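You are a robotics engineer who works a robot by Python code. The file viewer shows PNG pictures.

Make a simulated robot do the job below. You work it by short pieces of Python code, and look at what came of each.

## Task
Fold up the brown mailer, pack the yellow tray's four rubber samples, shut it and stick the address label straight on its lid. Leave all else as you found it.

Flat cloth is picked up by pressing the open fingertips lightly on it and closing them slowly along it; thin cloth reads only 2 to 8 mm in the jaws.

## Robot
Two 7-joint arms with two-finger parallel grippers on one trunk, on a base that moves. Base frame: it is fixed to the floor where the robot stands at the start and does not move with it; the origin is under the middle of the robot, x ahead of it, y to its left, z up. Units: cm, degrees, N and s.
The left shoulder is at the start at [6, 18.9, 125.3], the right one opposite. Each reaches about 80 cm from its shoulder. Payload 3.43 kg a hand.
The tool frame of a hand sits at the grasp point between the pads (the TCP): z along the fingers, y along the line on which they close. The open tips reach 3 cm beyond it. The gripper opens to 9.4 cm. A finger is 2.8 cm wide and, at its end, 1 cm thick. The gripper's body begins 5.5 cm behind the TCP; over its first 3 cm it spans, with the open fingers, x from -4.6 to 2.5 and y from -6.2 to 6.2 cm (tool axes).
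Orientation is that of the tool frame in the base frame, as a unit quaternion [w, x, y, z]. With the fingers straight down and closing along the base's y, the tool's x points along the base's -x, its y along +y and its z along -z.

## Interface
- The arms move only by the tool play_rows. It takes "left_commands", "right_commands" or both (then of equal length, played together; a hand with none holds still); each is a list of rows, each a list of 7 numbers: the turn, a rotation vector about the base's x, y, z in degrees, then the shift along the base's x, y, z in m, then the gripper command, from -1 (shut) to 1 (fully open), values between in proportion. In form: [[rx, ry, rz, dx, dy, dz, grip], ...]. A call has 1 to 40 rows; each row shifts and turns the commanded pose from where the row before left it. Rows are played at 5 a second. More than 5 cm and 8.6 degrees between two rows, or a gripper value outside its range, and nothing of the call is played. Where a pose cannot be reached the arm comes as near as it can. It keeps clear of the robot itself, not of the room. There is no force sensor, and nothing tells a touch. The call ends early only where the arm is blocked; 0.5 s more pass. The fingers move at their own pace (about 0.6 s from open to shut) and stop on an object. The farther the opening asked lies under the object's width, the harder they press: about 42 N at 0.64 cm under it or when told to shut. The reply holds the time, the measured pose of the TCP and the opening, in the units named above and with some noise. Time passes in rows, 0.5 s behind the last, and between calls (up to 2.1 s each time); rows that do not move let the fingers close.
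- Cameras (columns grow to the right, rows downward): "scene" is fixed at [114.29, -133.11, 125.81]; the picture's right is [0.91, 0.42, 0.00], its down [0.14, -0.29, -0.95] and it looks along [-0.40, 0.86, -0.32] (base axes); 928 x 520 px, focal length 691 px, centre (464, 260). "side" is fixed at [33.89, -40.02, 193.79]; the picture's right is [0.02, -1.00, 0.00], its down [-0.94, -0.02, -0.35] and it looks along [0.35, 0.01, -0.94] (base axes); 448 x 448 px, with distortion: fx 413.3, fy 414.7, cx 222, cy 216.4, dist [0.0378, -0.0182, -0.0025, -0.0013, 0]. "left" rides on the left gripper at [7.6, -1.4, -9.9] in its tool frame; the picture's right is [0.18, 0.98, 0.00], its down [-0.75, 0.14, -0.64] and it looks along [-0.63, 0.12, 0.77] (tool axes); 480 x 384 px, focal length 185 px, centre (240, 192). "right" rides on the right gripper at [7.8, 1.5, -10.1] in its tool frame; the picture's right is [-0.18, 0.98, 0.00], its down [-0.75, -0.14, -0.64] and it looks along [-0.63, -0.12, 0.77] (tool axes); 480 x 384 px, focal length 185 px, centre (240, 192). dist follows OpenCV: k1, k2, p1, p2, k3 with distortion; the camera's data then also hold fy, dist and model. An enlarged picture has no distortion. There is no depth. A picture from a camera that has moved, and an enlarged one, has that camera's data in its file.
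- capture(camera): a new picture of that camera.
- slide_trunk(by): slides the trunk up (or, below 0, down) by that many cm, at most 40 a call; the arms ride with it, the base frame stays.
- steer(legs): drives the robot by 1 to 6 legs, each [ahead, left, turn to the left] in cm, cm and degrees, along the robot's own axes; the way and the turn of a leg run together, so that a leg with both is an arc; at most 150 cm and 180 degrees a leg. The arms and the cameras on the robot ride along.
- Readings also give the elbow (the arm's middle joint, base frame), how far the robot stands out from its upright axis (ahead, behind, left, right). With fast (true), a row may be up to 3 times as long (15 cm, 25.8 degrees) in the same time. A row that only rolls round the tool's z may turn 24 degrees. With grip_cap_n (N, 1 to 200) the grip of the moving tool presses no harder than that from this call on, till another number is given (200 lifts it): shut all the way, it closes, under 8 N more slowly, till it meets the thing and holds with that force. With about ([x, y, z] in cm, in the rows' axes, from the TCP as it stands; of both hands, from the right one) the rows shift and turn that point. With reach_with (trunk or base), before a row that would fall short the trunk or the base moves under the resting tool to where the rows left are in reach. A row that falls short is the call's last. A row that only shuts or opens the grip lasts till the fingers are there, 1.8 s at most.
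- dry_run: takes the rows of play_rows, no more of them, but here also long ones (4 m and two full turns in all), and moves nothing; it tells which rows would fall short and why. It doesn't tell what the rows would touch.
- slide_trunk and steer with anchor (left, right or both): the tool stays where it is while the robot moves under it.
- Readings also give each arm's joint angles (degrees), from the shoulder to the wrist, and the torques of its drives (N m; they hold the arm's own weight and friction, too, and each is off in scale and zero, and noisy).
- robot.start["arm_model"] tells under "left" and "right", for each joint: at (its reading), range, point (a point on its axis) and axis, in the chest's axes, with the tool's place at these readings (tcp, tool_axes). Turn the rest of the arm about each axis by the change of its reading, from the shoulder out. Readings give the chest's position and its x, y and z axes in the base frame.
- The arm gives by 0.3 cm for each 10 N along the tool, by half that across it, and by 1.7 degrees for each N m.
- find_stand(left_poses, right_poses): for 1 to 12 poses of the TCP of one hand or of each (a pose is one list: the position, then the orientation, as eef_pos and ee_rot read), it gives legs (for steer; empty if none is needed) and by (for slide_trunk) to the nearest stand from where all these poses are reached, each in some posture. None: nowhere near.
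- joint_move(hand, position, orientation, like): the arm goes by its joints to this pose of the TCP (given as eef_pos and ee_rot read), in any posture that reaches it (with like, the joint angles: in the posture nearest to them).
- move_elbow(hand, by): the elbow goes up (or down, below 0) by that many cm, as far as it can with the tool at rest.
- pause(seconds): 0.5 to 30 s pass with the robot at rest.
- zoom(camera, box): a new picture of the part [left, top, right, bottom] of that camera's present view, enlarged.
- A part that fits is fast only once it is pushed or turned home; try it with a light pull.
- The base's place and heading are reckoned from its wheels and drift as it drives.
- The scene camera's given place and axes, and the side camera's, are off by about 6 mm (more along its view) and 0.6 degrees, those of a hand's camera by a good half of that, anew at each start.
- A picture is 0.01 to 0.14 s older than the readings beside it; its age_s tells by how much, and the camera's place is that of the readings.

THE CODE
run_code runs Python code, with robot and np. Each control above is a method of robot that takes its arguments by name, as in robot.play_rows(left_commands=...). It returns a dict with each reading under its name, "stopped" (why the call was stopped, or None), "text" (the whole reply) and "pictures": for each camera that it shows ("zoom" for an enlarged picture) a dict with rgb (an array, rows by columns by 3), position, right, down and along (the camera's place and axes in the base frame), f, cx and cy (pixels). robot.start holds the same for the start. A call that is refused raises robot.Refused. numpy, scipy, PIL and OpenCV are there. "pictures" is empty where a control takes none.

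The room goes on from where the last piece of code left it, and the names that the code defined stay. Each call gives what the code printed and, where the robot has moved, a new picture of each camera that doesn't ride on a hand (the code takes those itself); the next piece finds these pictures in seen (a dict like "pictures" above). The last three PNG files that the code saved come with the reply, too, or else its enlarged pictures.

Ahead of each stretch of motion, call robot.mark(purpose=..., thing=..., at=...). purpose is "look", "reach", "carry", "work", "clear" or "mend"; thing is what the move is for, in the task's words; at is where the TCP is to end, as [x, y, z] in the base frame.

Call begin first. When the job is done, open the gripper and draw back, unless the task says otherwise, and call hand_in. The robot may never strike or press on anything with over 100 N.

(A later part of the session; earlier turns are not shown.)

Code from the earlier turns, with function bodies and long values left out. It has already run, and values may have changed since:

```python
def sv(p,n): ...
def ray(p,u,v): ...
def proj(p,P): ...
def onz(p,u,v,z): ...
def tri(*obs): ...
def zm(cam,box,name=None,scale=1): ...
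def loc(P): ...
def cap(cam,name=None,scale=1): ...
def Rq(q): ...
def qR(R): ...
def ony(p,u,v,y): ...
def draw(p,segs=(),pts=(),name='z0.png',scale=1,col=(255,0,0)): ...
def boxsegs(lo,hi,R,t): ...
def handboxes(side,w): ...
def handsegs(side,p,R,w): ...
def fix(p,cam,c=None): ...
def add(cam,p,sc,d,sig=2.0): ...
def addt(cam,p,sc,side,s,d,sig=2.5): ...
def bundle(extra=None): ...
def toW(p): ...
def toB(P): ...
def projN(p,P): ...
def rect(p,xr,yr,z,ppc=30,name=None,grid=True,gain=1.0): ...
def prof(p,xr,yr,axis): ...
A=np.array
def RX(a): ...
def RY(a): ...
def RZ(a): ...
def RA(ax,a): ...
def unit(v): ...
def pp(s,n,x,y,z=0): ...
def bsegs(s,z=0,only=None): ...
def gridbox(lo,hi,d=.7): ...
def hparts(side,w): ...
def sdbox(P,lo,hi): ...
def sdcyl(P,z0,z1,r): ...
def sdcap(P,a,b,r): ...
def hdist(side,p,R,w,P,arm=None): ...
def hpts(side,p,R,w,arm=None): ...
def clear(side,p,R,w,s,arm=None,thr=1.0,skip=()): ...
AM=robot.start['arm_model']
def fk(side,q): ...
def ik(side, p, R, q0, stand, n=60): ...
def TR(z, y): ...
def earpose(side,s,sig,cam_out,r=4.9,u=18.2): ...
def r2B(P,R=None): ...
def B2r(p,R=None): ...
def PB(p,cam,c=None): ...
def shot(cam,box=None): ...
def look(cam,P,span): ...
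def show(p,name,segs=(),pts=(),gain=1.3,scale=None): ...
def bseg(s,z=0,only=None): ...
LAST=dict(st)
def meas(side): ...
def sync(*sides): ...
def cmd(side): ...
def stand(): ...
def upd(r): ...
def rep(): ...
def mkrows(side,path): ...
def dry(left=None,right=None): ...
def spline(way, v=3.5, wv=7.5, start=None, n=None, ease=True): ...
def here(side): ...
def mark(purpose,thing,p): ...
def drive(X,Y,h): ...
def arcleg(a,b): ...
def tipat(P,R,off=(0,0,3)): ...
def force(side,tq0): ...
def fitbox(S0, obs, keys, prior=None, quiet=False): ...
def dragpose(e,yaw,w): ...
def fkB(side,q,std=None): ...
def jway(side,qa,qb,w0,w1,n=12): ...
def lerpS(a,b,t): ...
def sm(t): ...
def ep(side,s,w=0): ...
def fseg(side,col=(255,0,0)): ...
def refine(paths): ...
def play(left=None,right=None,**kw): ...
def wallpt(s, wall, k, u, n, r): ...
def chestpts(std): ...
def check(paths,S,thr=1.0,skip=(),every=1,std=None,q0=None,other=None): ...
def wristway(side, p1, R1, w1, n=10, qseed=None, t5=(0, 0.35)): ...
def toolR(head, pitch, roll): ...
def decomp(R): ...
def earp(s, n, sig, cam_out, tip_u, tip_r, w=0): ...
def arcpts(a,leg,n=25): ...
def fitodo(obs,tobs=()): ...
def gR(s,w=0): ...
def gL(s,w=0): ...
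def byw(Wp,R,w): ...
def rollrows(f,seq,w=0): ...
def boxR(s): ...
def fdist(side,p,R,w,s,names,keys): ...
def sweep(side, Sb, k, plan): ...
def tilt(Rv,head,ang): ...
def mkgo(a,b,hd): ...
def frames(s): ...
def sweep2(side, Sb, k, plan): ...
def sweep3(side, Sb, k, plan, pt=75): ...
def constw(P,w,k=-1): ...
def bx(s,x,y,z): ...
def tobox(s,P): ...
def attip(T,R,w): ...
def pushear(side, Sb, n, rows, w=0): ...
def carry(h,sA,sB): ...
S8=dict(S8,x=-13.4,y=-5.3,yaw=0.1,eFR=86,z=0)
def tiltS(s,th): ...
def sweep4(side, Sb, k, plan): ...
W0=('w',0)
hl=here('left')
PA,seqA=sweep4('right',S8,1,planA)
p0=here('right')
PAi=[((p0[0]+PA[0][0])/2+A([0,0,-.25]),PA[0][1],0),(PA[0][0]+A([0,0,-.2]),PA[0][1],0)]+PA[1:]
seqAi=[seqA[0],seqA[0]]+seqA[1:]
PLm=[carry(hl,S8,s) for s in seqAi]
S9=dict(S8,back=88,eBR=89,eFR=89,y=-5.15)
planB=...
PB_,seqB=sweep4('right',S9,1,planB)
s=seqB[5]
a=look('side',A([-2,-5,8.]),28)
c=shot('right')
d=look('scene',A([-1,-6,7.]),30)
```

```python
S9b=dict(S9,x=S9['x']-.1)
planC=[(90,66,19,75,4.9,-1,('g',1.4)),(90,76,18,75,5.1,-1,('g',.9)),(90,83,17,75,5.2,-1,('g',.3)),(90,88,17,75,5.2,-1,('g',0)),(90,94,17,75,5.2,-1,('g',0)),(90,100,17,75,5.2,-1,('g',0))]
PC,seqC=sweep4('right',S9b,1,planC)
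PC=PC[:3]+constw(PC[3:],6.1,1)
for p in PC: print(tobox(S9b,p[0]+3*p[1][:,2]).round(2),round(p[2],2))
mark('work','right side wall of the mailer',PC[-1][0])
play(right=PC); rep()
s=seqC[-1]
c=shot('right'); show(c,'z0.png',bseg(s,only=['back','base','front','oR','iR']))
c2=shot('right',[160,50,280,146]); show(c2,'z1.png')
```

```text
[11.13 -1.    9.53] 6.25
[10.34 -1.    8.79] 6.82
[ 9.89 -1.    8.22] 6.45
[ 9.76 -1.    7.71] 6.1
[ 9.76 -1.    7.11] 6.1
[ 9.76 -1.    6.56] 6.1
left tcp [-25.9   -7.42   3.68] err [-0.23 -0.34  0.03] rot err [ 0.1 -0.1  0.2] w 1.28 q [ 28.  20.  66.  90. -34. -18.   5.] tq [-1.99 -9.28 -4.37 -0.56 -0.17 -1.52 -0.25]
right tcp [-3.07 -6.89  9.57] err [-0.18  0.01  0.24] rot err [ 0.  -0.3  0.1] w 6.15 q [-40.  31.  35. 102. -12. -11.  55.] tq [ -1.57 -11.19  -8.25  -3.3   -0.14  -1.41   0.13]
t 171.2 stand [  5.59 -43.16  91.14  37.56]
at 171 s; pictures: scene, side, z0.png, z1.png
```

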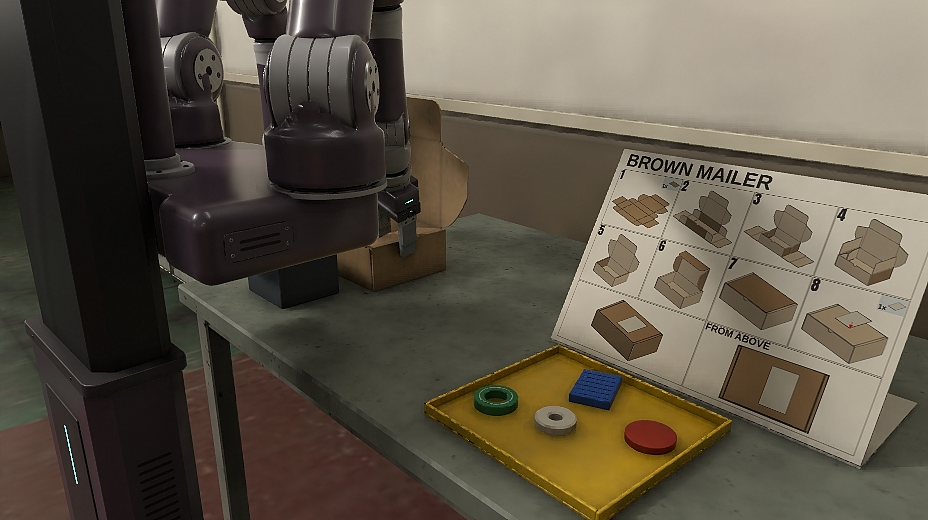

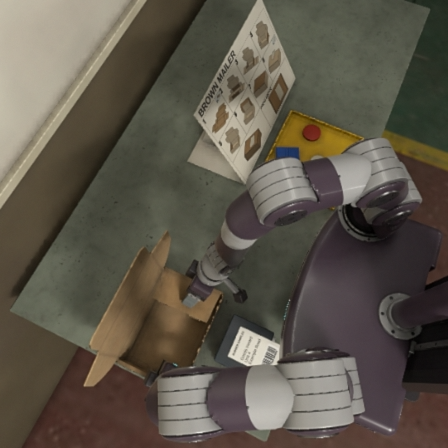

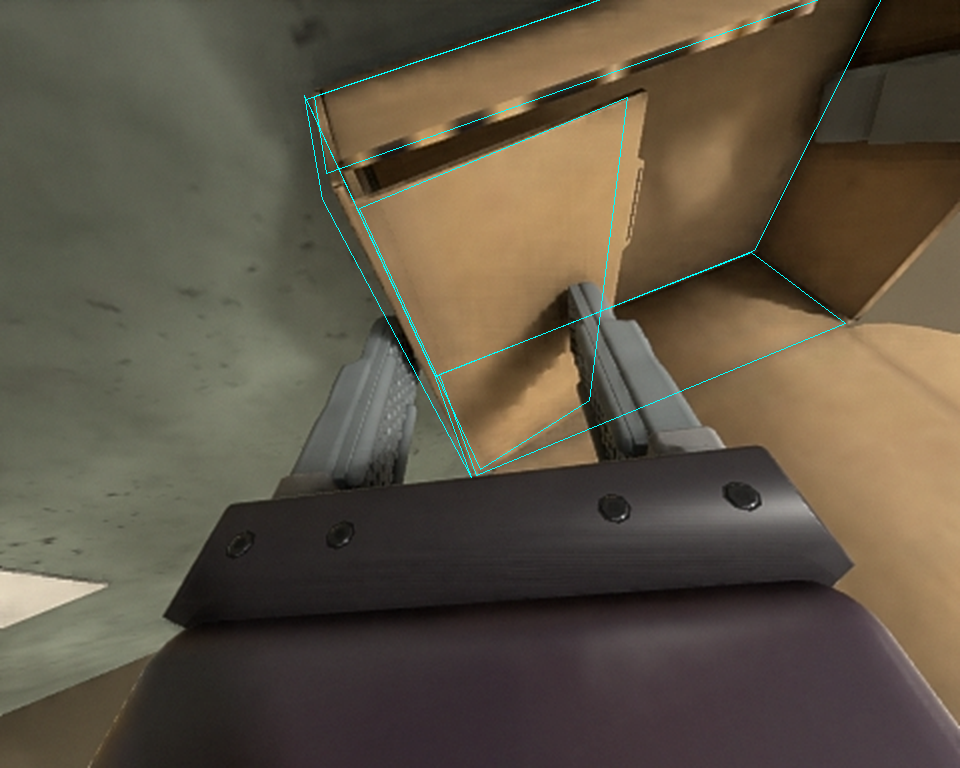

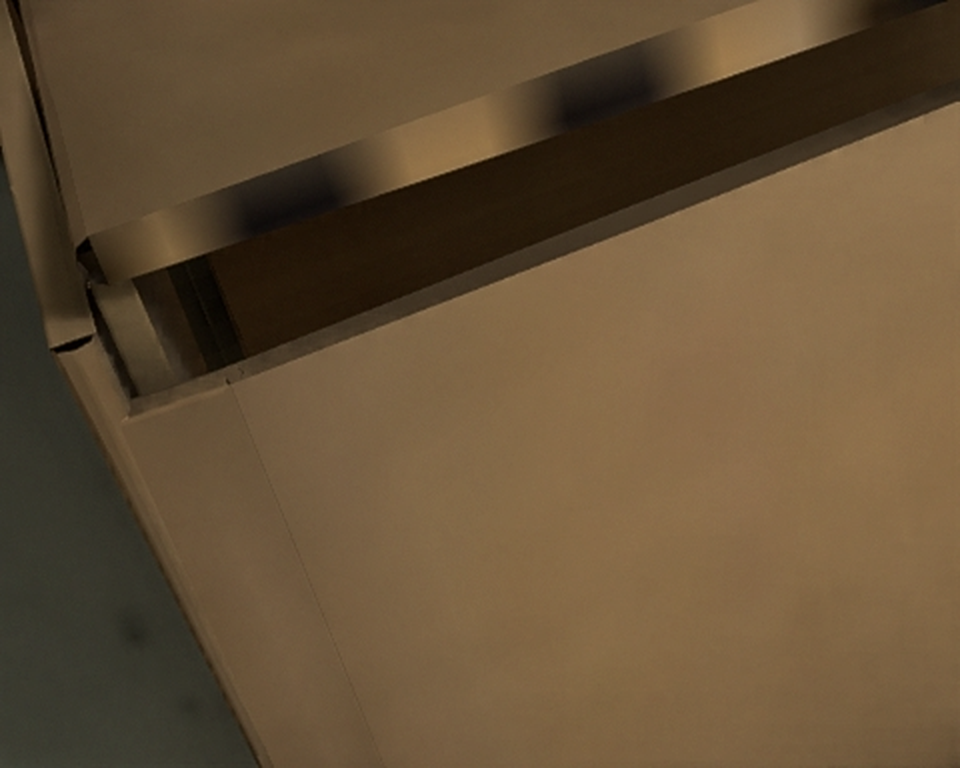

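```python
PD,seqD=sweep4('right',S9b,1,[(90,104,17,75,5.2,-1,('g',0)),(90,108,17,75,5.2,-1,('g',0))]); PD=constw(PD,6.1,1)
play(right=PD); rep()
c2=shot('right',[160,60,280,156]); show(c2,'z1.png')
```

```text
left tcp [-25.91  -7.43   3.68] err [-0.25 -0.34  0.03] rot err [ 0.1 -0.1  0.2] w 1.28 q [ 28.  20.  66.  90. -33. -18.   5.] tq [-2.13 -9.18 -4.48 -0.47 -0.13 -0.99 -0.04]
right tcp [-3.01 -6.92  8.77] err [-0.12 -0.02  0.13] rot err [ 0.  -0.2  0. ] w 6.18 q [-40.  32.  35. 102. -11. -12.  55.] tq [ -1.64 -10.4   -7.4   -2.67  -0.27  -1.14   0.11]
t 172.0 stand [  5.56 -43.16  91.14  37.56]
at 172 s; pictures: scene, side, z1.png
```

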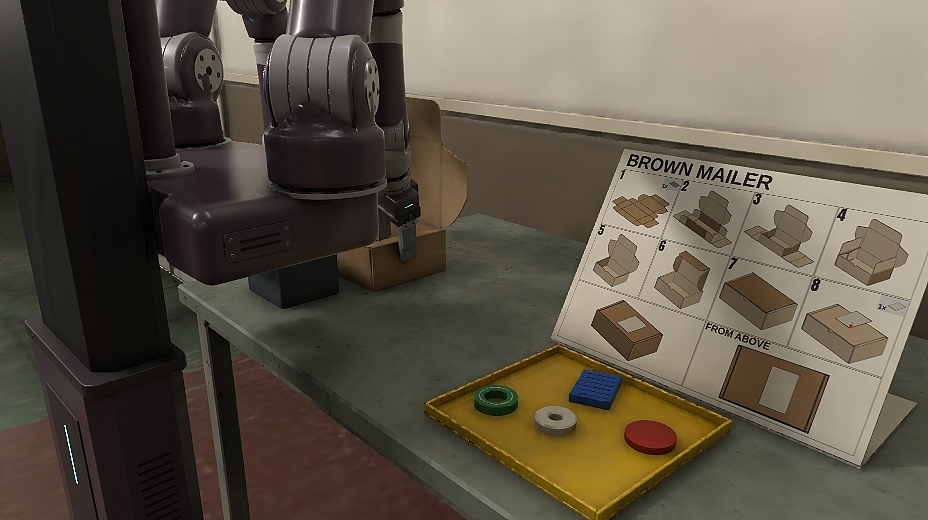

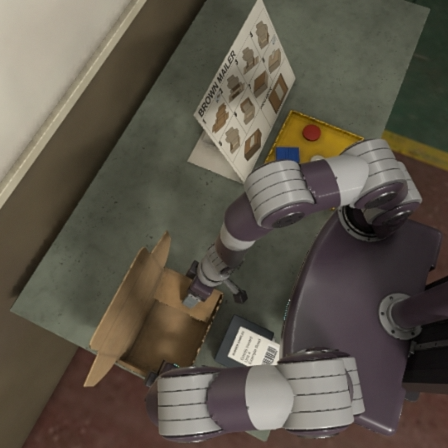

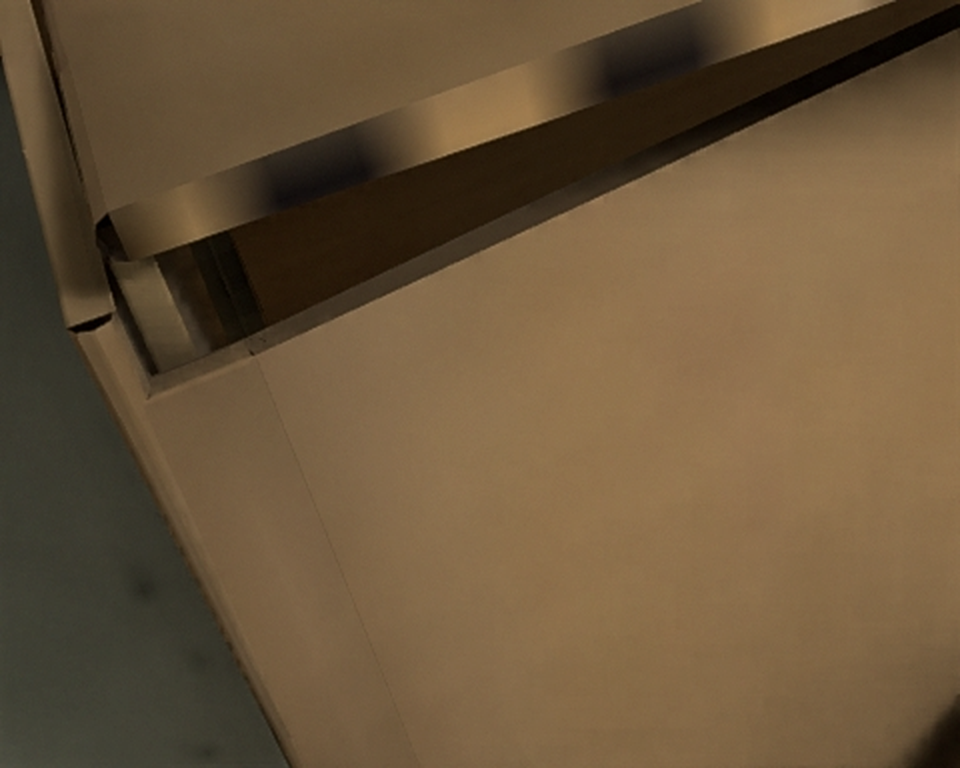

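```python
S9c=dict(S9b,x=-13.55)
G=lambda g:('g',g)
planE=[(90,115,17,75,5.2,-1,G(.05)),(90,124,16,75,5.2,-1,G(.05)),(90,134,14,75,5.3,-1,G(.05)),(90,144,11,75,5.4,-1,G(.1)),(90,153,7,75,5.6,-1,G(.15)),(90,160,3,75,5.9,-1,G(.2)),(90,165,0,75,6.0,-1,G(.25))]
PE_,seqE=sweep4('right',S9c,1,planE)
for p in PE_: print(tobox(S9c,p[0]+3*p[1][:,2]).round(2),round(p[2],2))
Te=tobox(S9c,PE_[-1][0]+3*PE_[-1][1][:,2])
PQ=[attip(bx(S9c,x,-1,Te[2]+dz),RY(ln)@toolR(90,75,0),w) for x,dz,ln,w in((11.75,.15,1.5,1.2),(11.9,.25,4.5,0),(11.95,.3,7.5,0),(11.95,.3,8,0),(12.1,.3,4,0),(12.25,.25,0,0),(12.3,.25,-3,0),(12.3,.25,-3,0),(12.25,.25,0,0))]
q=check({'right':PE_+PQ},seqE+[dict(seqE[-1],iR=89)]*9,thr=1.0,skip=('iR','sR','oR','eFR','eBR'))
mark('work','right side wall of the mailer',PQ[-1][0])
play(right=PE_+PQ); rep()
c2=shot('right',[140,90,280,202]); show(c2,'z0.png')
b=shot('left',[0,100,160,228]); show(b,'z1.png',gain=1.5)
a=look('side',A([-2,-4,3.]),18); show(a,'z2.png',gain=1.8)
```

```text
[ 9.88 -1.    5.28] 5.96
[10.06 -1.    4.62] 5.56
[10.31 -1.    3.91] 4.99
[10.67 -1.    3.33] 4.29
[10.98 -1.    2.88] 3.72
[11.3  -1.    2.42] 3.17
[11.57 -1.    2.22] 2.72
n 16 end q {'right': [-45.0, 51.0, 12.0, 108.0, 77.0, -11.0, -32.0]}
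left tcp [-26.05  -7.38   3.73] err [-0.38 -0.29  0.08] rot err [-0. -0.  0.] w 1.29 q [ 28.  21.  67.  90. -33. -18.   4.] tq [-3.38 -8.83 -4.97 -0.09 -0.08 -0.57  0.1 ]
right tcp [-1.45 -6.75  5.61] err [-0.16  0.16  0.24] rot err [ 0.   0.3 -0.2] w 1.28 q [-45.  61.  -6. 118.  73. -11. -28.] tq [-2.47 -6.95 -2.25  0.63 -0.03  1.66  0.06]
t 175.8 stand [  5.76 -43.1   91.15  37.64]
at 176 s; pictures: scene, side, z0.png, z1.png, z2.png
```

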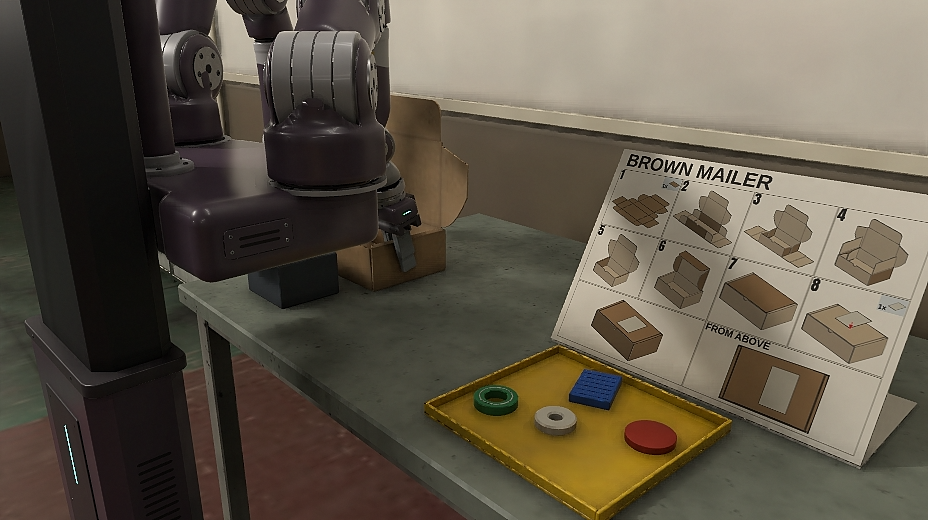

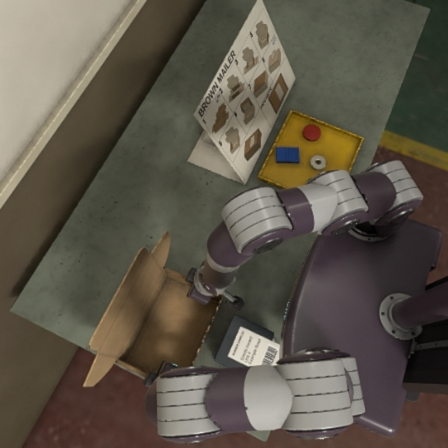

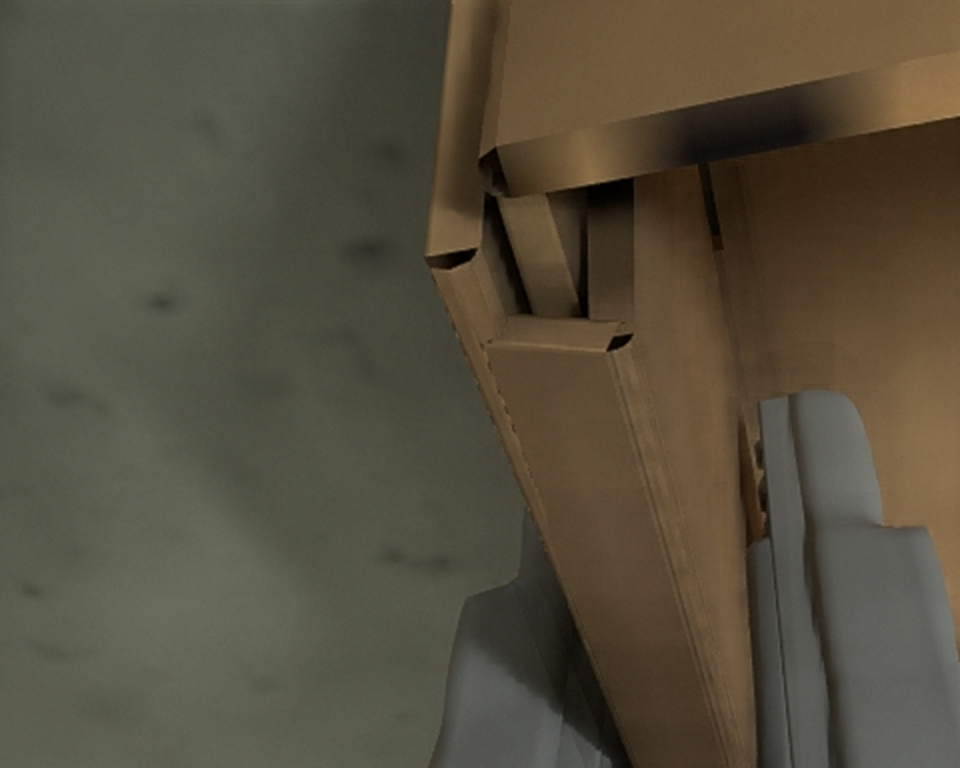

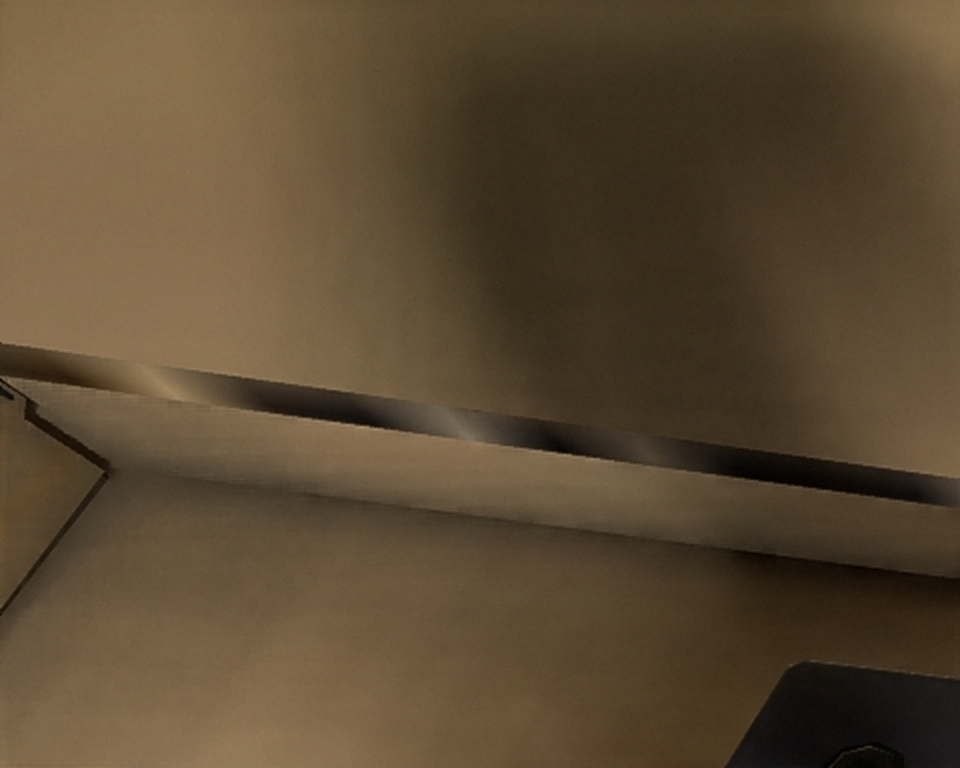

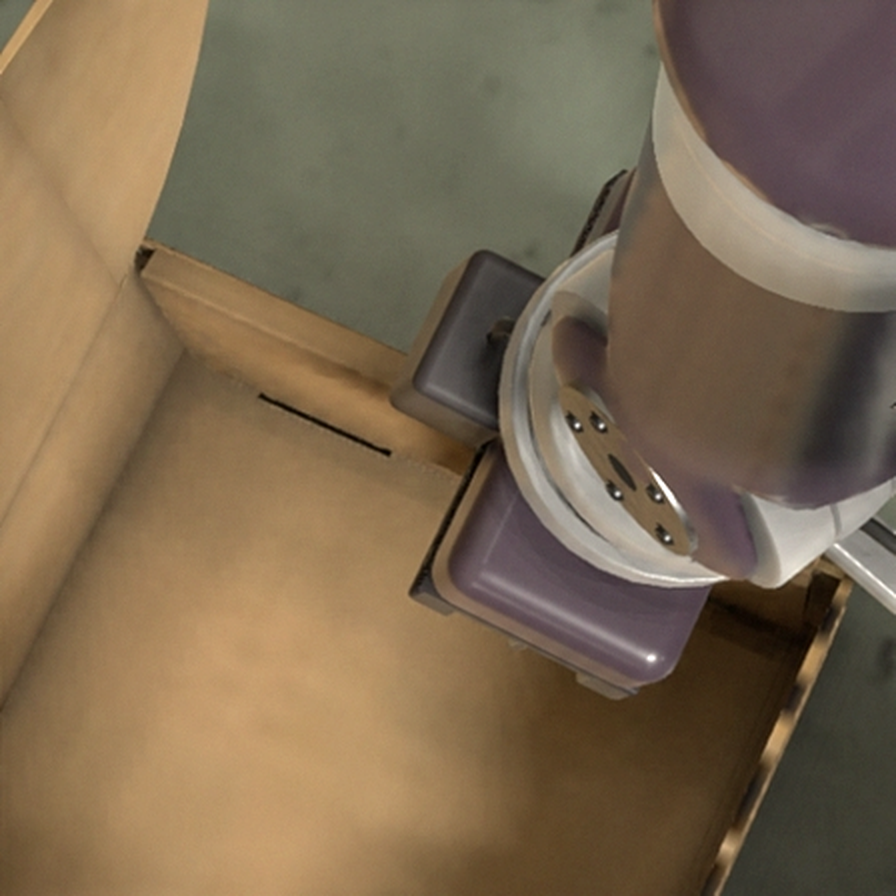

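```python
p0=here('right')[0]; print(p0)
P9=[(A([p0[0]-.1,p0[1],z]),toolR(90,pt,0),0) for pt,z in((73,4.9),(71,4.35),(70,3.9),(70,3.45),(70,3.05),(70,3.05))]
q=check({'right':P9},dict(S9c,oR=90,sR=70,iR=110),thr=1.0,skip=('iR','sR','oR','eFR','eBR','base'))
mark('work','right side wall of the mailer',P9[-1][0])
play(right=P9,grip_cap_n=14); rep()
c2=shot('right',[140,120,280,232]); show(c2,'z0.png')
b=shot('left',[0,150,80,214]); show(b,'z1.png',gain=1.5)
a=look('side',A([-2,-4,3.]),18); show(a,'z2.png',gain=1.8)
```

```text
[-1.3  -6.91  5.37]
1 [('right', {'eFR:body': 0.9, 'oR:body': 0.6, 'sR:body': 0.4, 'iR:body': 0.4})]
2 [('right', {'eFR:body': 0.4, 'oR:body': 0.1, 'sR:body': -0.1, 'iR:body': -0.1, 'table': 0.6})]
3 [('right', {'eFR:body': -0.0, 'oR:body': -0.3, 'sR:body': -0.5, 'iR:body': -0.5, 'disp:cam': 0.9, 'table': 0.2})]
4 [('right', {'eFR:body': -0.4, 'oR:body': -0.6, 'sR:body': -0.7, 'iR:body': -0.8, 'disp:cam': 0.5, 'table': -0.2})]
n 6 end q {'right': [-47.0, 55.0, 14.0, 107.0, 57.0, -18.0, -9.0]}
left tcp [-25.96  -7.48   3.75] err [-0.29 -0.39  0.1 ] rot err [-0. -0.  0.] w 1.28 q [ 28.  21.  67.  90. -33. -17.   4.] tq [-2.22 -9.28 -4.17 -0.1  -0.17 -0.61  0.1 ]
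right tcp [-1.51 -6.93  3.66] err [-0.11 -0.02  0.61] rot err [-0.5  0.1 -0.3] w 1.4 q [-47.  62.  -0. 115.  57. -17.  -9.] tq [-1.95 -6.37 -3.21 -1.92 -0.51  1.29  0.12]
t 177.1 stand [  5.75 -43.3   91.14  37.71]
at 177 s; pictures: scene, side, z0.png, z1.png, z2.png
```

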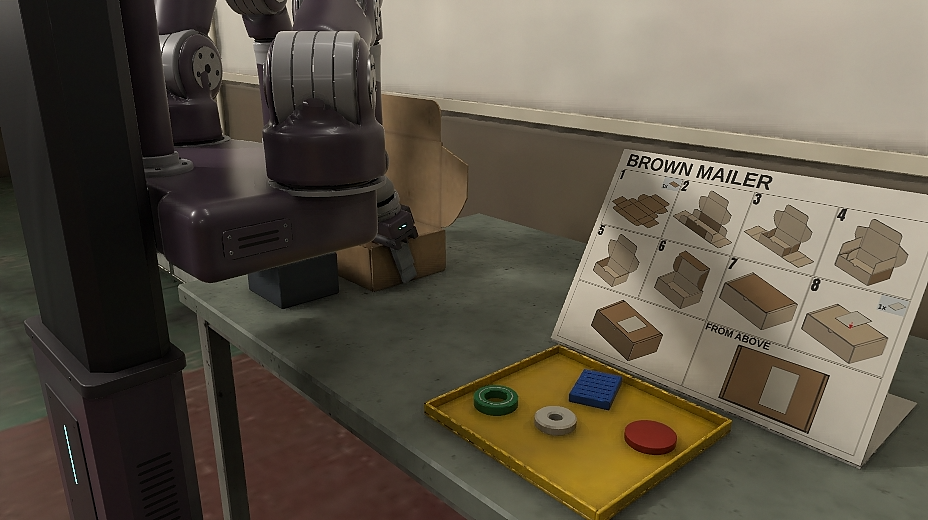

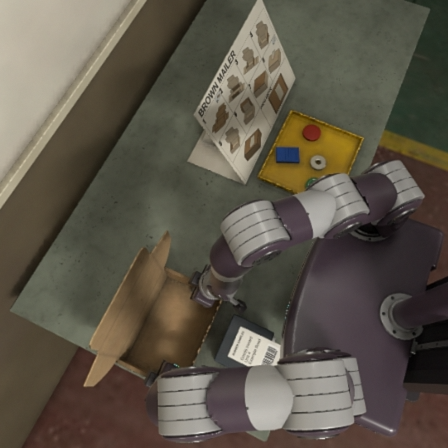

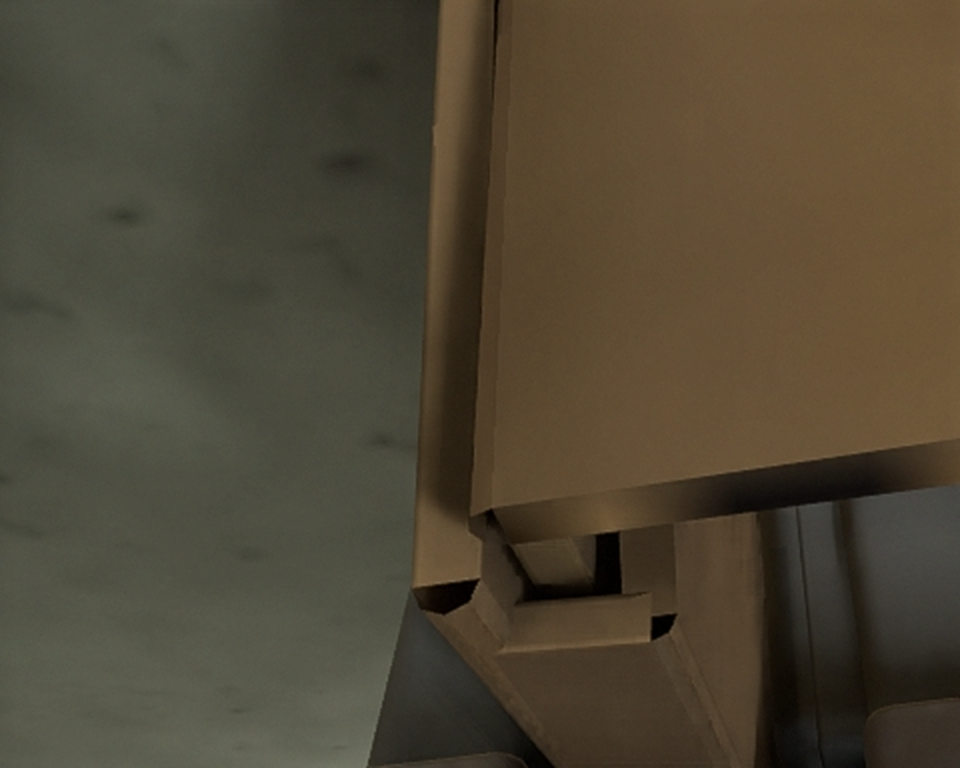

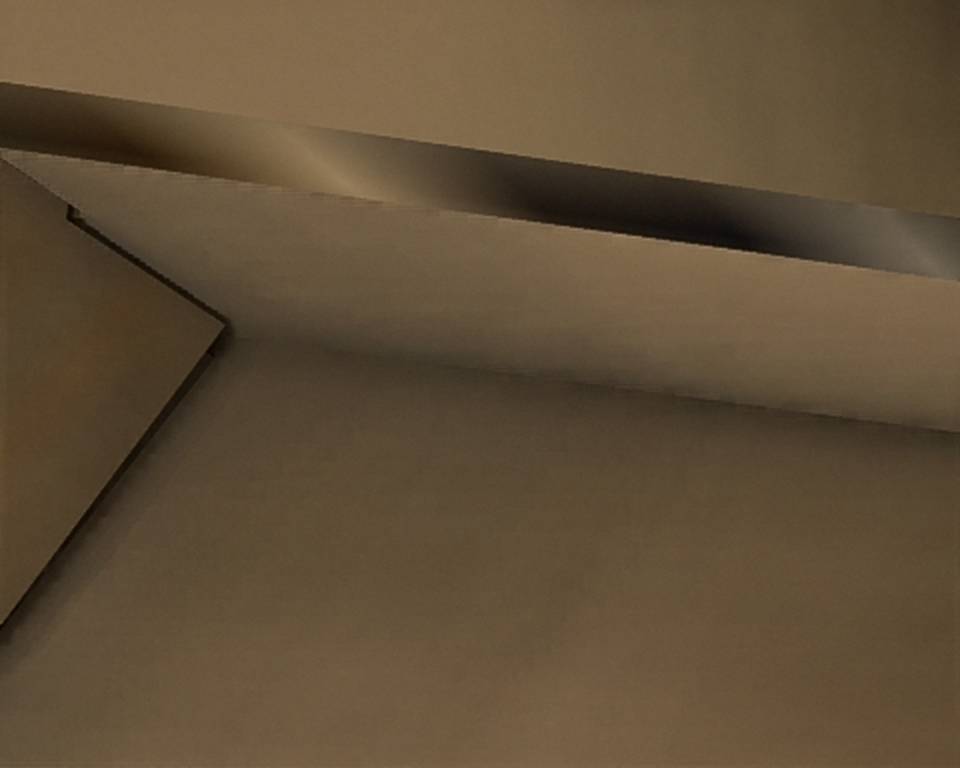

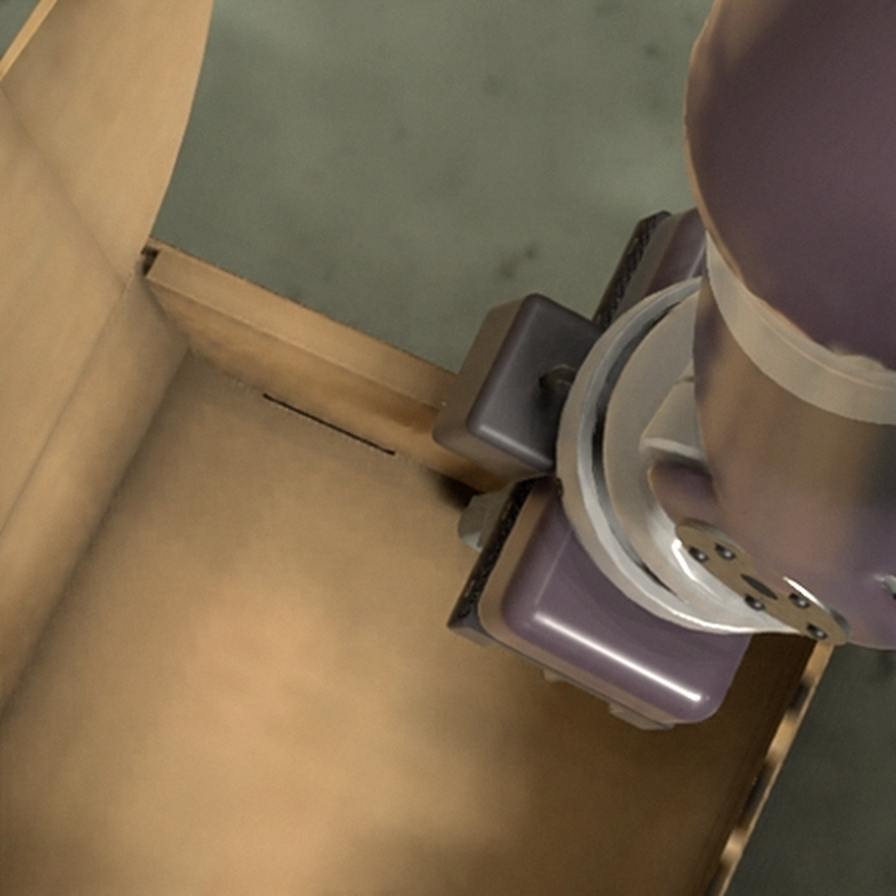

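```python
for s in('left','right'):
    print(s,np.round(AM[s]['range'],0).tolist()); print(np.round(AM[s]['point'],1).tolist(), np.round(AM[s]['tcp'],1)); print(np.round(AM[s]['at'],0))
P=A(AM['right']['point']); print([round(float(np.linalg.norm(P[i+1]-P[i])),1) for i in range(6)], np.linalg.norm(A(AM['right']['tcp'])-P[5]), np.linalg.norm(P[3]-P[1]),np.linalg.norm(P[5]-P[3]))
print(LAST['text'])
```

```text
left [[-129.0, 129.0], [-18.0, 155.0], [-26.0, 95.0], [2.0, 147.0], [-164.0, 164.0], [-115.0, 55.0], [-172.0, 172.0]]
[[5.9, 19.1, -10.0], [5.9, 19.1, 0.0], [14.4, 13.2, 12.0], [26.8, 4.5, 17.9], [33.6, -0.2, 13.4], [43.1, -6.8, -0.8], [43.2, -6.9, -7.8]] [ 43.2  -6.9 -21.3]
[-35.  41.  16.  84.   0.  39.  35.]
right [[-129.0, 129.0], [-18.0, 155.0], [-26.0, 95.0], [2.0, 147.0], [-164.0, 164.0], [-115.0, 55.0], [-172.0, 172.0]]
[[5.9, -18.7, -9.9], [5.9, -18.7, 0.1], [7.2, -22.7, 15.4], [11.9, -36.9, 21.8], [14.2, -43.8, 16.0], [17.1, -52.5, 0.0], [17.2, -52.5, -7.0]] [ 17.2 -52.5 -20.5]
[ 72.  16.  39.  96.  -0.  30. -72.]
[10.0, 15.9, 16.3, 9.3, 18.4, 7.0] 20.500097560743463 28.961764449011042 27.268417629191468
clock: 177.1
left_eef_pos: [34.08, -24.51, 85.82]
left_ee_rot: [0.145, -0.542, 0.823, 0.095]
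left_gripper_width: 1.28
left_joint angles: [27.5, 21.0, 66.6, 89.6, -33.0, -17.4, 4.5]
left_joint torques: [-2.22, -9.28, -4.17, -0.1, -0.17, -0.61, 0.1]
left_elbow: [32.15, -35.69, 132.06]
right_eef_pos: [56.79, -33.58, 85.73]
right_ee_rot: [0.141, -0.541, 0.824, 0.094]
right_gripper_width: 1.4
right_joint angles: [-47.2, 62.0, -0.5, 114.8, 56.9, -17.3, -8.7]
right_joint torques: [-1.95, -6.37, -3.21, -1.92, -0.51, 1.29, 0.12]
right_elbow: [56.27, -44.58, 131.97]
right joints allow a turn about the tool's z of: [260.0, -160.0]
trunk travel left (down, up): [-77.1, 21.9]
robot x, y, heading: [49.48, -70.04, 67.9]
stands out: [38.8, 26.4, 36.6, 28.0]
chest position: [49.22, -69.89, 119.78]
chest axes: [[0.3735, 0.9276, 0.0004], [-0.9276, 0.3735, -0.0009], [-0.001, 0.0, 1.0]]
at 177 s; pictures: none, as the robot has not moved
```

```python
BOX=dict(front=86,back=88.5,eFL=90,eBL=90,eFR=90,eBR=90,oL=90,sL=90,iL=90,oR=90,sR=90,iR=90,z=0)
def dpin(s,j,sig=30,d=4.6,ss=11.3,w=0,back=0):
    R,t=frames(s)['dL' if j<0 else 'dR']; c,sn=np.cos(np.radians(sig)),np.sin(np.radians(sig))
    z=-A([j*sn,c,0]); x=A([j*c,-sn,0]); T=np.c_[x,np.cross(z,x),z]
    return R@(A([j*(11.42+d),15.95+ss,0])-(3+back)*z)+t,R@T,w
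def tpin(s,j=1,rho=4.7,tipx=9.2,w=0,back=0,camtip=False):
    R,t=frames(s)['tuck']; z=A([-j,0,0.]); x=A([0,1. if camtip else -1.,0]); T=np.c_[x,np.cross(z,x),z]
    return R@(A([j*tipx,31.79+rho,0])-(3+back)*z)+t,R@T,w
def lidseq(SF):
    a=[dict(SF,dL=f,dR=f) for f in np.linspace(0,97,9)]+[dict(SF,dL=97,dR=97,lid=l) for l in np.linspace(8,48,6)]
    b=[dict(SF,dL=89,dR=89,lid=48,tuck=t) for t in np.linspace(0,100,7)]+[dict(SF,dL=89,dR=89,lid=l,tuck=100) for l in (58,68)]
    return a,b
def evalpath(side,path,q0,std):
    q=A(q0,float); CP=chestpts(std); worst=0; dch=99; m=0; lim=A(AM[side]['range']); Q=[]
    for i,(p,R,w) in enumerate(path):
        qn,e,arm=ik(side,p,R,q,std,120 if i==0 else 40); worst=max(worst,e); q=qn; Q.append(q)
        d=hdist(side,p,R,max(w,.3),CP,arm); d.pop('upper'); dch=min(dch,min(d.values()))
    return round(worst,1),round(float(dch),1),Q
qL0=A(LAST['left_joint angles']); qR0=A(LAST['right_joint angles'])
import time; t0=time.time()
SF=dict(BOX,x=13,y=-20,yaw=0); a_,b_=lidseq(SF)
for sig in(30,45):
  for Y in(-60,-66,-72):
    for zs in(42,50,58):
        std=(13,Y,90,zs); r1=evalpath('left',[dpin(s,-1,sig) for s in a_],qL0,std); r2=evalpath('right',[tpin(s) for s in b_],[20,50,40,90,-90,-70,0],std)
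        print(sig,Y,zs,'dust',r1[:2],r1[2][0].round().astype(int).tolist(),r1[2][-1].round().astype(int).tolist(),'| tuck',r2[:2],r2[2][0].round().astype(int).tolist()[4:],r2[2][-1].round().astype(int).tolist()[4:])
print(time.time()-t0)
```

```text
30 -60 42 dust (0.0, -3.5) [11, 52, -7, 101, -140, -49, 48] [-49, 41, 77, 91, 51, -94, 28] | tuck (0.0, 7.3) [-117, -89, -48] [-117, -97, -152]
30 -60 50 dust (0.0, -1.2) [11, 63, -5, 97, -135, -43, 40] [-49, 62, 76, 70, 51, -94, 27] | tuck (0.0, 7.3) [-117, -89, -48] [-117, -97, -153]
30 -60 58 dust (0.0, -2.0) [11, 76, -4, 89, -130, -40, 35] [-49, 83, 70, 49, 51, -90, 23] | tuck (0.0, 7.4) [-117, -89, -48] [-116, -98, -151]
30 -66 42 dust (7.5, 1.8) [10, 61, -8, 82, -145, -57, 57] [-35, 7, 95, 70, -135, 55, 172] | tuck (0.0, 9.8) [-113, -92, -42] [-111, -99, -146]
30 -66 50 dust (0.0, 4.0) [10, 71, -7, 78, -142, -52, 52] [-34, 59, 74, 66, 36, -92, 17] | tuck (0.0, 9.9) [-113, -92, -43] [-112, -98, -147]
30 -66 58 dust (0.0, 2.7) [10, 84, -7, 69, -140, -49, 49] [-34, 81, 68, 46, 36, -88, 14] | tuck (0.5, 9.1) [-113, -92, -41] [-110, -100, -139]
30 -72 42 dust (5.4, 7.5) [9, 73, -8, 57, -148, -69, 67] [-27, 16, 95, 56, -143, 55, 172] | tuck (0.0, 12.9) [-109, -95, -32] [-108, -99, -139]
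30 -72 50 dust (5.9, 4.8) [9, 83, -9, 51, -147, -65, 64] [-27, 45, 95, 27, -143, 55, 172] | tuck (0.0, 12.4) [-109, -95, -32] [-107, -100, -138]
30 -72 58 dust (0.0, 5.7) [9, 100, -10, 33, -148, -67, 66] [-25, 83, 61, 43, 28, -83, 9] | tuck (3.0, 9.9) [-108, -96, -28] [-106, -95, -135]
45 -60 42 dust (0.0, -3.1) [17, 57, -2, 94, -130, -61, 36] [-53, 52, 84, 69, 61, -104, 27] | tuck (0.0, 7.3) [-117, -89, -48] [-117, -97, -152]
45 -60 50 dust (0.0, -3.6) [17, 67, 1, 87, -127, -57, 31] [-53, 74, 82, 44, 60, -101, 22] | tuck (0.0, 7.3) [-117, -89, -48] [-117, -97, -153]
45 -60 58 dust (0.0, -3.4) [17, 80, 1, 76, -126, -55, 28] [-53, 100, 70, 22, 59, -98, 15] | tuck (0.0, 7.4) [-117, -89, -48] [-116, -98, -151]
45 -66 42 dust (0.0, 2.2) [15, 65, -3, 75, -133, -68, 47] [-37, 50, 84, 62, 43, -103, 16] | tuck (0.0, 9.8) [-113, -92, -42] [-111, -99, -146]
45 -66 50 dust (0.0, 0.6) [15, 76, -3, 69, -132, -64, 43] [-37, 72, 82, 38, 42, -100, 13] | tuck (0.0, 9.9) [-113, -92, -43] [-112, -98, -147]
45 -66 58 dust (0.0, -1.0) [15, 90, -3, 56, -131, -64, 42] [-37, 100, 65, 22, 42, -96, 9] | tuck (0.5, 9.1) [-113, -92, -41] [-110, -100, -139]
45 -72 42 dust (0.0, 6.3) [14, 78, -4, 46, -136, -79, 60] [-27, 51, 80, 57, 33, -97, 9] | tuck (0.0, 12.9) [-109, -95, -32] [-108, -99, -139]
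45 -72 50 dust (0.0, 3.4) [14, 92, -5, 35, -136, -78, 60] [-27, 73, 77, 33, 32, -94, 7] | tuck (0.0, 12.4) [-109, -95, -32] [-107, -100, -138]
45 -72 58 dust (21.3, 5.6) [14, 114, -14, 16, -136, -79, 63] [-26, 155, -8, 2, -144, 55, 167] | tuck (3.0, 9.9) [-108, -96, -28] [-106, -95, -135]
12.424853563308716
at 177 s; pictures: none, as the robot has not moved
```

```python
SMP={'green':A([39.3,-24.8,1.5]),'white':A([47.2,-23.3,1.55]),'red':A([56.4,-18.1,1.2]),'blue':A([46.1,-13.9,1.5])}
t0=time.time()
for (X,Y,zs,by) in((17,-68,44,-19),(17,-72,42,-22),(17,-72,38,-22),(17,-75,40,-25),(17,-76,36,-25)):
    std=(X,Y,90,zs); SF=dict(BOX,x=17,y=by,yaw=0); a_,b_=lidseq(SF)
    r1=evalpath('left',[dpin(s,-1,35) for s in a_[:-1]],qL0,std)
    print((X,Y,zs,by),'dust',r1[:2],r1[2][0].round().astype(int).tolist(),r1[2][-1].round().astype(int).tolist())
    for rl in(90,-90):
        pk=attip(A([-11,-30.1,7.45]),toolR(90,0,rl),0); pl=attip(A([17,by-4.2,9.6]),toolR(90,8,rl),0)
        r=evalpath('left',[pk,(pk[0]+[0,-3,3],pk[1],0),((pk[0]+pl[0])/2+[0,0,3],pk[1],0),pl],[0,50,60,80,0,-90,rl*.9],std)
        print('   label',rl,pk[1][:,0].round(0),r[:2],r[2][0].round().astype(int).tolist(),r[2][-1].round().astype(int).tolist())
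    print('   samples',[ (n,evalpath('right',[(P+[0,0,1.8],toolR(75,80,0),7)],[0,50,40,70,0,-10,0],std)[:2]) for n,P in SMP.items()])
print(time.time()-t0)
```

```text
(17, -68, 44, -19) dust (0.0, 5.5) [11, 70, -6, 68, -142, -64, 57] [-28, 41, 67, 87, 31, -86, 12]
   label 90 [-1.  0. -0.] (0.0, 1.1) [47, 69, 84, 48, -48, -104, -106] [-51, 58, 69, 59, 50, -86, -85]
   label -90 [ 1. -0. -0.] (0.0, 1.1) [47, 69, 84, 48, -48, -104, 74] [-51, 58, 70, 59, 50, -86, 94]
   samples [('green', (0.0, 20.4)), ('white', (0.0, 22.1)), ('red', (0.7, 22.7)), ('blue', (0.0, 20.7))]
(17, -72, 42, -22) dust (0.0, 5.5) [11, 69, -7, 64, -143, -67, 60] [-27, 38, 65, 91, 30, -85, 11]
   label 90 [-1.  0. -0.] (0.0, 2.3) [36, 62, 84, 50, -37, -104, -100] [-49, 53, 69, 63, 48, -85, -86]
   label -90 [ 1. -0. -0.] (0.0, 2.3) [36, 62, 84, 50, -37, -104, 80] [-49, 53, 70, 62, 48, -85, 94]
   samples [('green', (0.0, 23.4)), ('white', (0.0, 22.5)), ('red', (0.0, 22.4)), ('blue', (0.0, 21.0))]
(17, -72, 38, -22) dust (3.5, 4.8) [11, 65, -6, 65, -144, -70, 63] [-28, -3, 95, 74, -142, 55, 172]
   label 90 [-1.  0. -0.] (0.0, 2.7) [36, 51, 86, 62, -37, -105, -101] [-49, 44, 69, 72, 48, -85, -86]
   label -90 [ 1. -0. -0.] (0.0, 2.7) [36, 51, 86, 62, -37, -105, 79] [-49, 44, 70, 72, 48, -85, 94]
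   samples [('green', (0.0, 22.0)), ('white', (0.0, 24.1)), ('red', (0.0, 23.8)), ('blue', (0.0, 22.6))]
(17, -75, 40, -25) dust (4.1, 5.0) [11, 67, -7, 65, -143, -69, 62] [-28, 3, 95, 70, -142, 55, 172]
   label 90 [-1.  0. -0.] (0.0, 2.7) [30, 56, 83, 54, -31, -102, -97] [-49, 48, 69, 67, 48, -85, -86]
   label -90 [ 1. -0. -0.] (0.0, 2.7) [30, 56, 83, 54, -31, -102, 83] [-49, 48, 70, 67, 48, -85, 94]
   samples [('green', (0.0, 23.7)), ('white', (0.0, 23.0)), ('red', (0.0, 22.3)), ('blue', (0.0, 21.9))]
(17, -76, 36, -25) dust (2.7, 5.9) [11, 65, -6, 59, -145, -74, 66] [-26, -6, 95, 76, -144, 55, 172]
   label 90 [-1.  0. -0.] (0.0, 3.5) [28, 45, 83, 65, -29, -102, -96] [-47, 39, 69, 75, 47, -84, -88]
   label -90 [ 1. -0. -0.] (0.0, 3.5) [28, 45, 83, 65, -29, -102, 84] [-47, 39, 69, 75, 47, -84, 92]
   samples [('green', (0.0, 24.7)), ('white', (0.0, 24.2)), ('red', (0.0, 23.4)), ('blue', (0.0, 23.0))]
5.698881149291992
at 177 s; pictures: none, as the robot has not moved
```

```python
SC=dict(BOX,x=-13.6,y=-5.3,yaw=0.1); SF=dict(BOX,x=14,y=-9,yaw=0)
hl=here('left'); hr=here('right'); hr=(hr[0]+A([0,0,.6]),hr[1],0); hl=(hl[0]+A([0,0,0]),hl[1],0)
wp=[A(p) for p in([-13.6,-5.3,0],[-12.6,-5.3,1.6],[-5,-5.5,2.4],[6,-6.6,2.2],[13,-8.7,1.0],[14,-9,0.0])]
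path=spline([(p,np.eye(3),0) for p in wp],v=3.6)
seqM=[dict(SC,x=p[0][0],y=p[0][1],z=p[0][2]) for p in path]
PLm=[carry(hl,SC,s) for s in seqM]; PRm=[carry(hr,SC,s) for s in seqM]
def chk(paths,S,thr=1.0,ignore=(),**kw):
    global clear
    c0=clear
    def c1(*a,**k): return {n:v for n,v in c0(*a,**k).items() if n.split(':')[0] not in ignore}
    clear=c1
    try: return check(paths,S,thr,**kw)
    finally: clear=c0
WALLS=('iL','sL','oL','eFL','eBL','iR','sR','oR','eFR','eBR')
q=chk({'left':PLm,'right':PRm},seqM,2.0,WALLS+('base','table'))
r=dry(left=PLm,right=PRm)
```

```text
n 10 end q {'left': [-39.0, 30.0, 52.0, 103.0, 30.0, -24.0, 7.0], 'right': [7.0, 31.0, 53.0, 114.0, -3.0, -37.0, -3.0]}
dry: every row is in reach
at 177 s; pictures: scene, side
```

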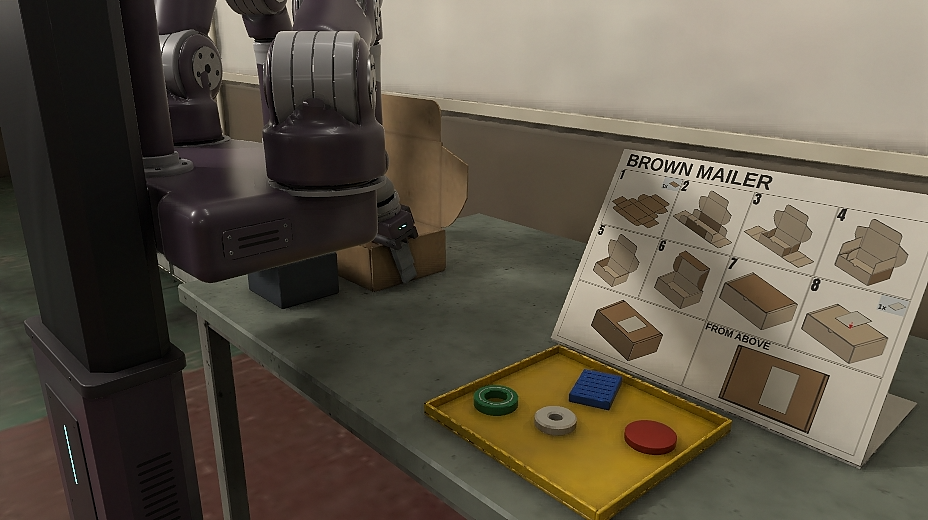

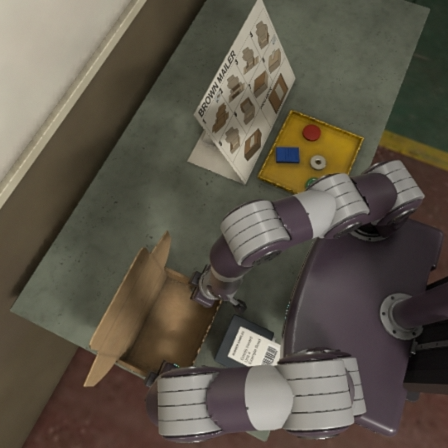

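```python
SF=dict(BOX,x=13.5,y=-10,yaw=0)
wp=[A(p) for p in([-13.6,-5.3,0],[-12.6,-5.3,1.6],[-5,-5.5,2.4],[6,-6.8,2.2],[12.6,-9.6,1.0],[13.5,-10,0.0])]
path=spline([(p,np.eye(3),0) for p in wp],v=3.6)
seqM=[dict(SC,x=p[0][0],y=p[0][1],z=p[0][2]) for p in path]
PLm=[carry(hl,SC,s) for s in seqM]; PRm=[carry(hr,SC,s) for s in seqM]
q=chk({'left':PLm,'right':PRm},seqM,2.0,WALLS+('base','table'))
a_,b_=lidseq(SF)
for nm,side,PP,SS in(('dustR','right',[dpin(s,1,35,w=3) for s in a_[:-1]],a_),('dustL','left',[dpin(s,-1,35,w=3) for s in a_[:-1]],a_),('tuck','right',[tpin(s,back=bk,w=2) for s in b_ for bk in(0,4)],[s for s in b_ for bk in(0,4)])):
    m={}
    for (p,R,w),s in zip(PP,SS):
        for k,v in clear(side,p,R,w,s,None,4.0).items():
            if k.split(':')[0] in('card','disp','label','table'): m[k]=min(m.get(k,9),v)
    print(nm,m)
```

```text
n 10 end q {'left': [-39.0, 29.0, 53.0, 104.0, 29.0, -26.0, 10.0], 'right': [5.0, 30.0, 54.0, 115.0, -2.0, -39.0, -2.0]}
dustR {'card:f-': 3.3}
dustL {}
tuck {}
at 177 s; pictures: none, as the robot has not moved
```

```python
mark('carry','the brown mailer',PRm[-1][0])
play(left=PLm,right=PRm); rep()
def up(h,dz,w,dy=0,dx=0): return (h[0]+A([dx,dy,dz]),h[1],w)
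hl=here('left'); hr=here('right')
UL=[up(hl,.1,3.4),up(hl,1.5,3.6),up(hl,4.5,3.6,.3),up(hl,7.8,3.6,.6),up(hl,10,3.6,.8)]
UR=[up(hr,.1,3.4),up(hr,1.5,3.6),up(hr,4.5,3.6,.3),up(hr,7.8,3.6,.6),up(hr,10,3.6,.8)]
mark('clear','the brown mailer',UR[-1][0])
play(left=UL,right=UR,grip_cap_n=25); rep()
b=shot('left'); show(b,'z0.png',bseg(SF)); c=shot('right'); show(c,'z1.png',bseg(SF))
a=look('side',A([13.5,-8,5.]),46); show(a,'z2.png',gain=1.5)
```

```text
left tcp [  1.34 -11.97   3.59] err [-0.1  -0.19 -0.06] rot err [-0.3 -0.2  0.3] w 1.28 q [-39.  16.  73.  92.  36. -20.   1.] tq [-0.57 -7.68 -4.41 -1.69  0.09 -0.11 -0.21]
right tcp [ 25.8  -11.62   3.66] err [ 0.1  -0.01  0.01] rot err [-0.1  0.4 -0.1] w 1.39 q [  5.  51.  24. 134.  -2. -49.  -2.] tq [-0.74 -8.15 -2.64  2.16 -0.77  0.07 -0.05]
t 179.5 stand [  5.87 -43.1   91.15  37.71]
left tcp [  1.44 -11.27  13.46] err [ 0.   -0.28 -0.19] rot err [ 0.2 -0.4  0.2] w 3.58 q [-38.   7.  50. 116.  52. -15. -16.] tq [-0.45 -8.58 -5.99 -1.95  0.29 -0.73 -0.15]
right tcp [ 25.74 -10.78  13.68] err [0.04 0.03 0.03] rot err [-0.1  0.4 -0.1] w 3.56 q [  5.  23.  24. 143.  -3. -30.  -0.] tq [ 0.01 -7.5  -4.71 -0.34 -0.06 -0.48  0.02]
t 181.0 stand [  5.84 -43.23  91.14  37.49]
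at 181 s; pictures: scene, side, z0.png, z1.png, z2.png
```

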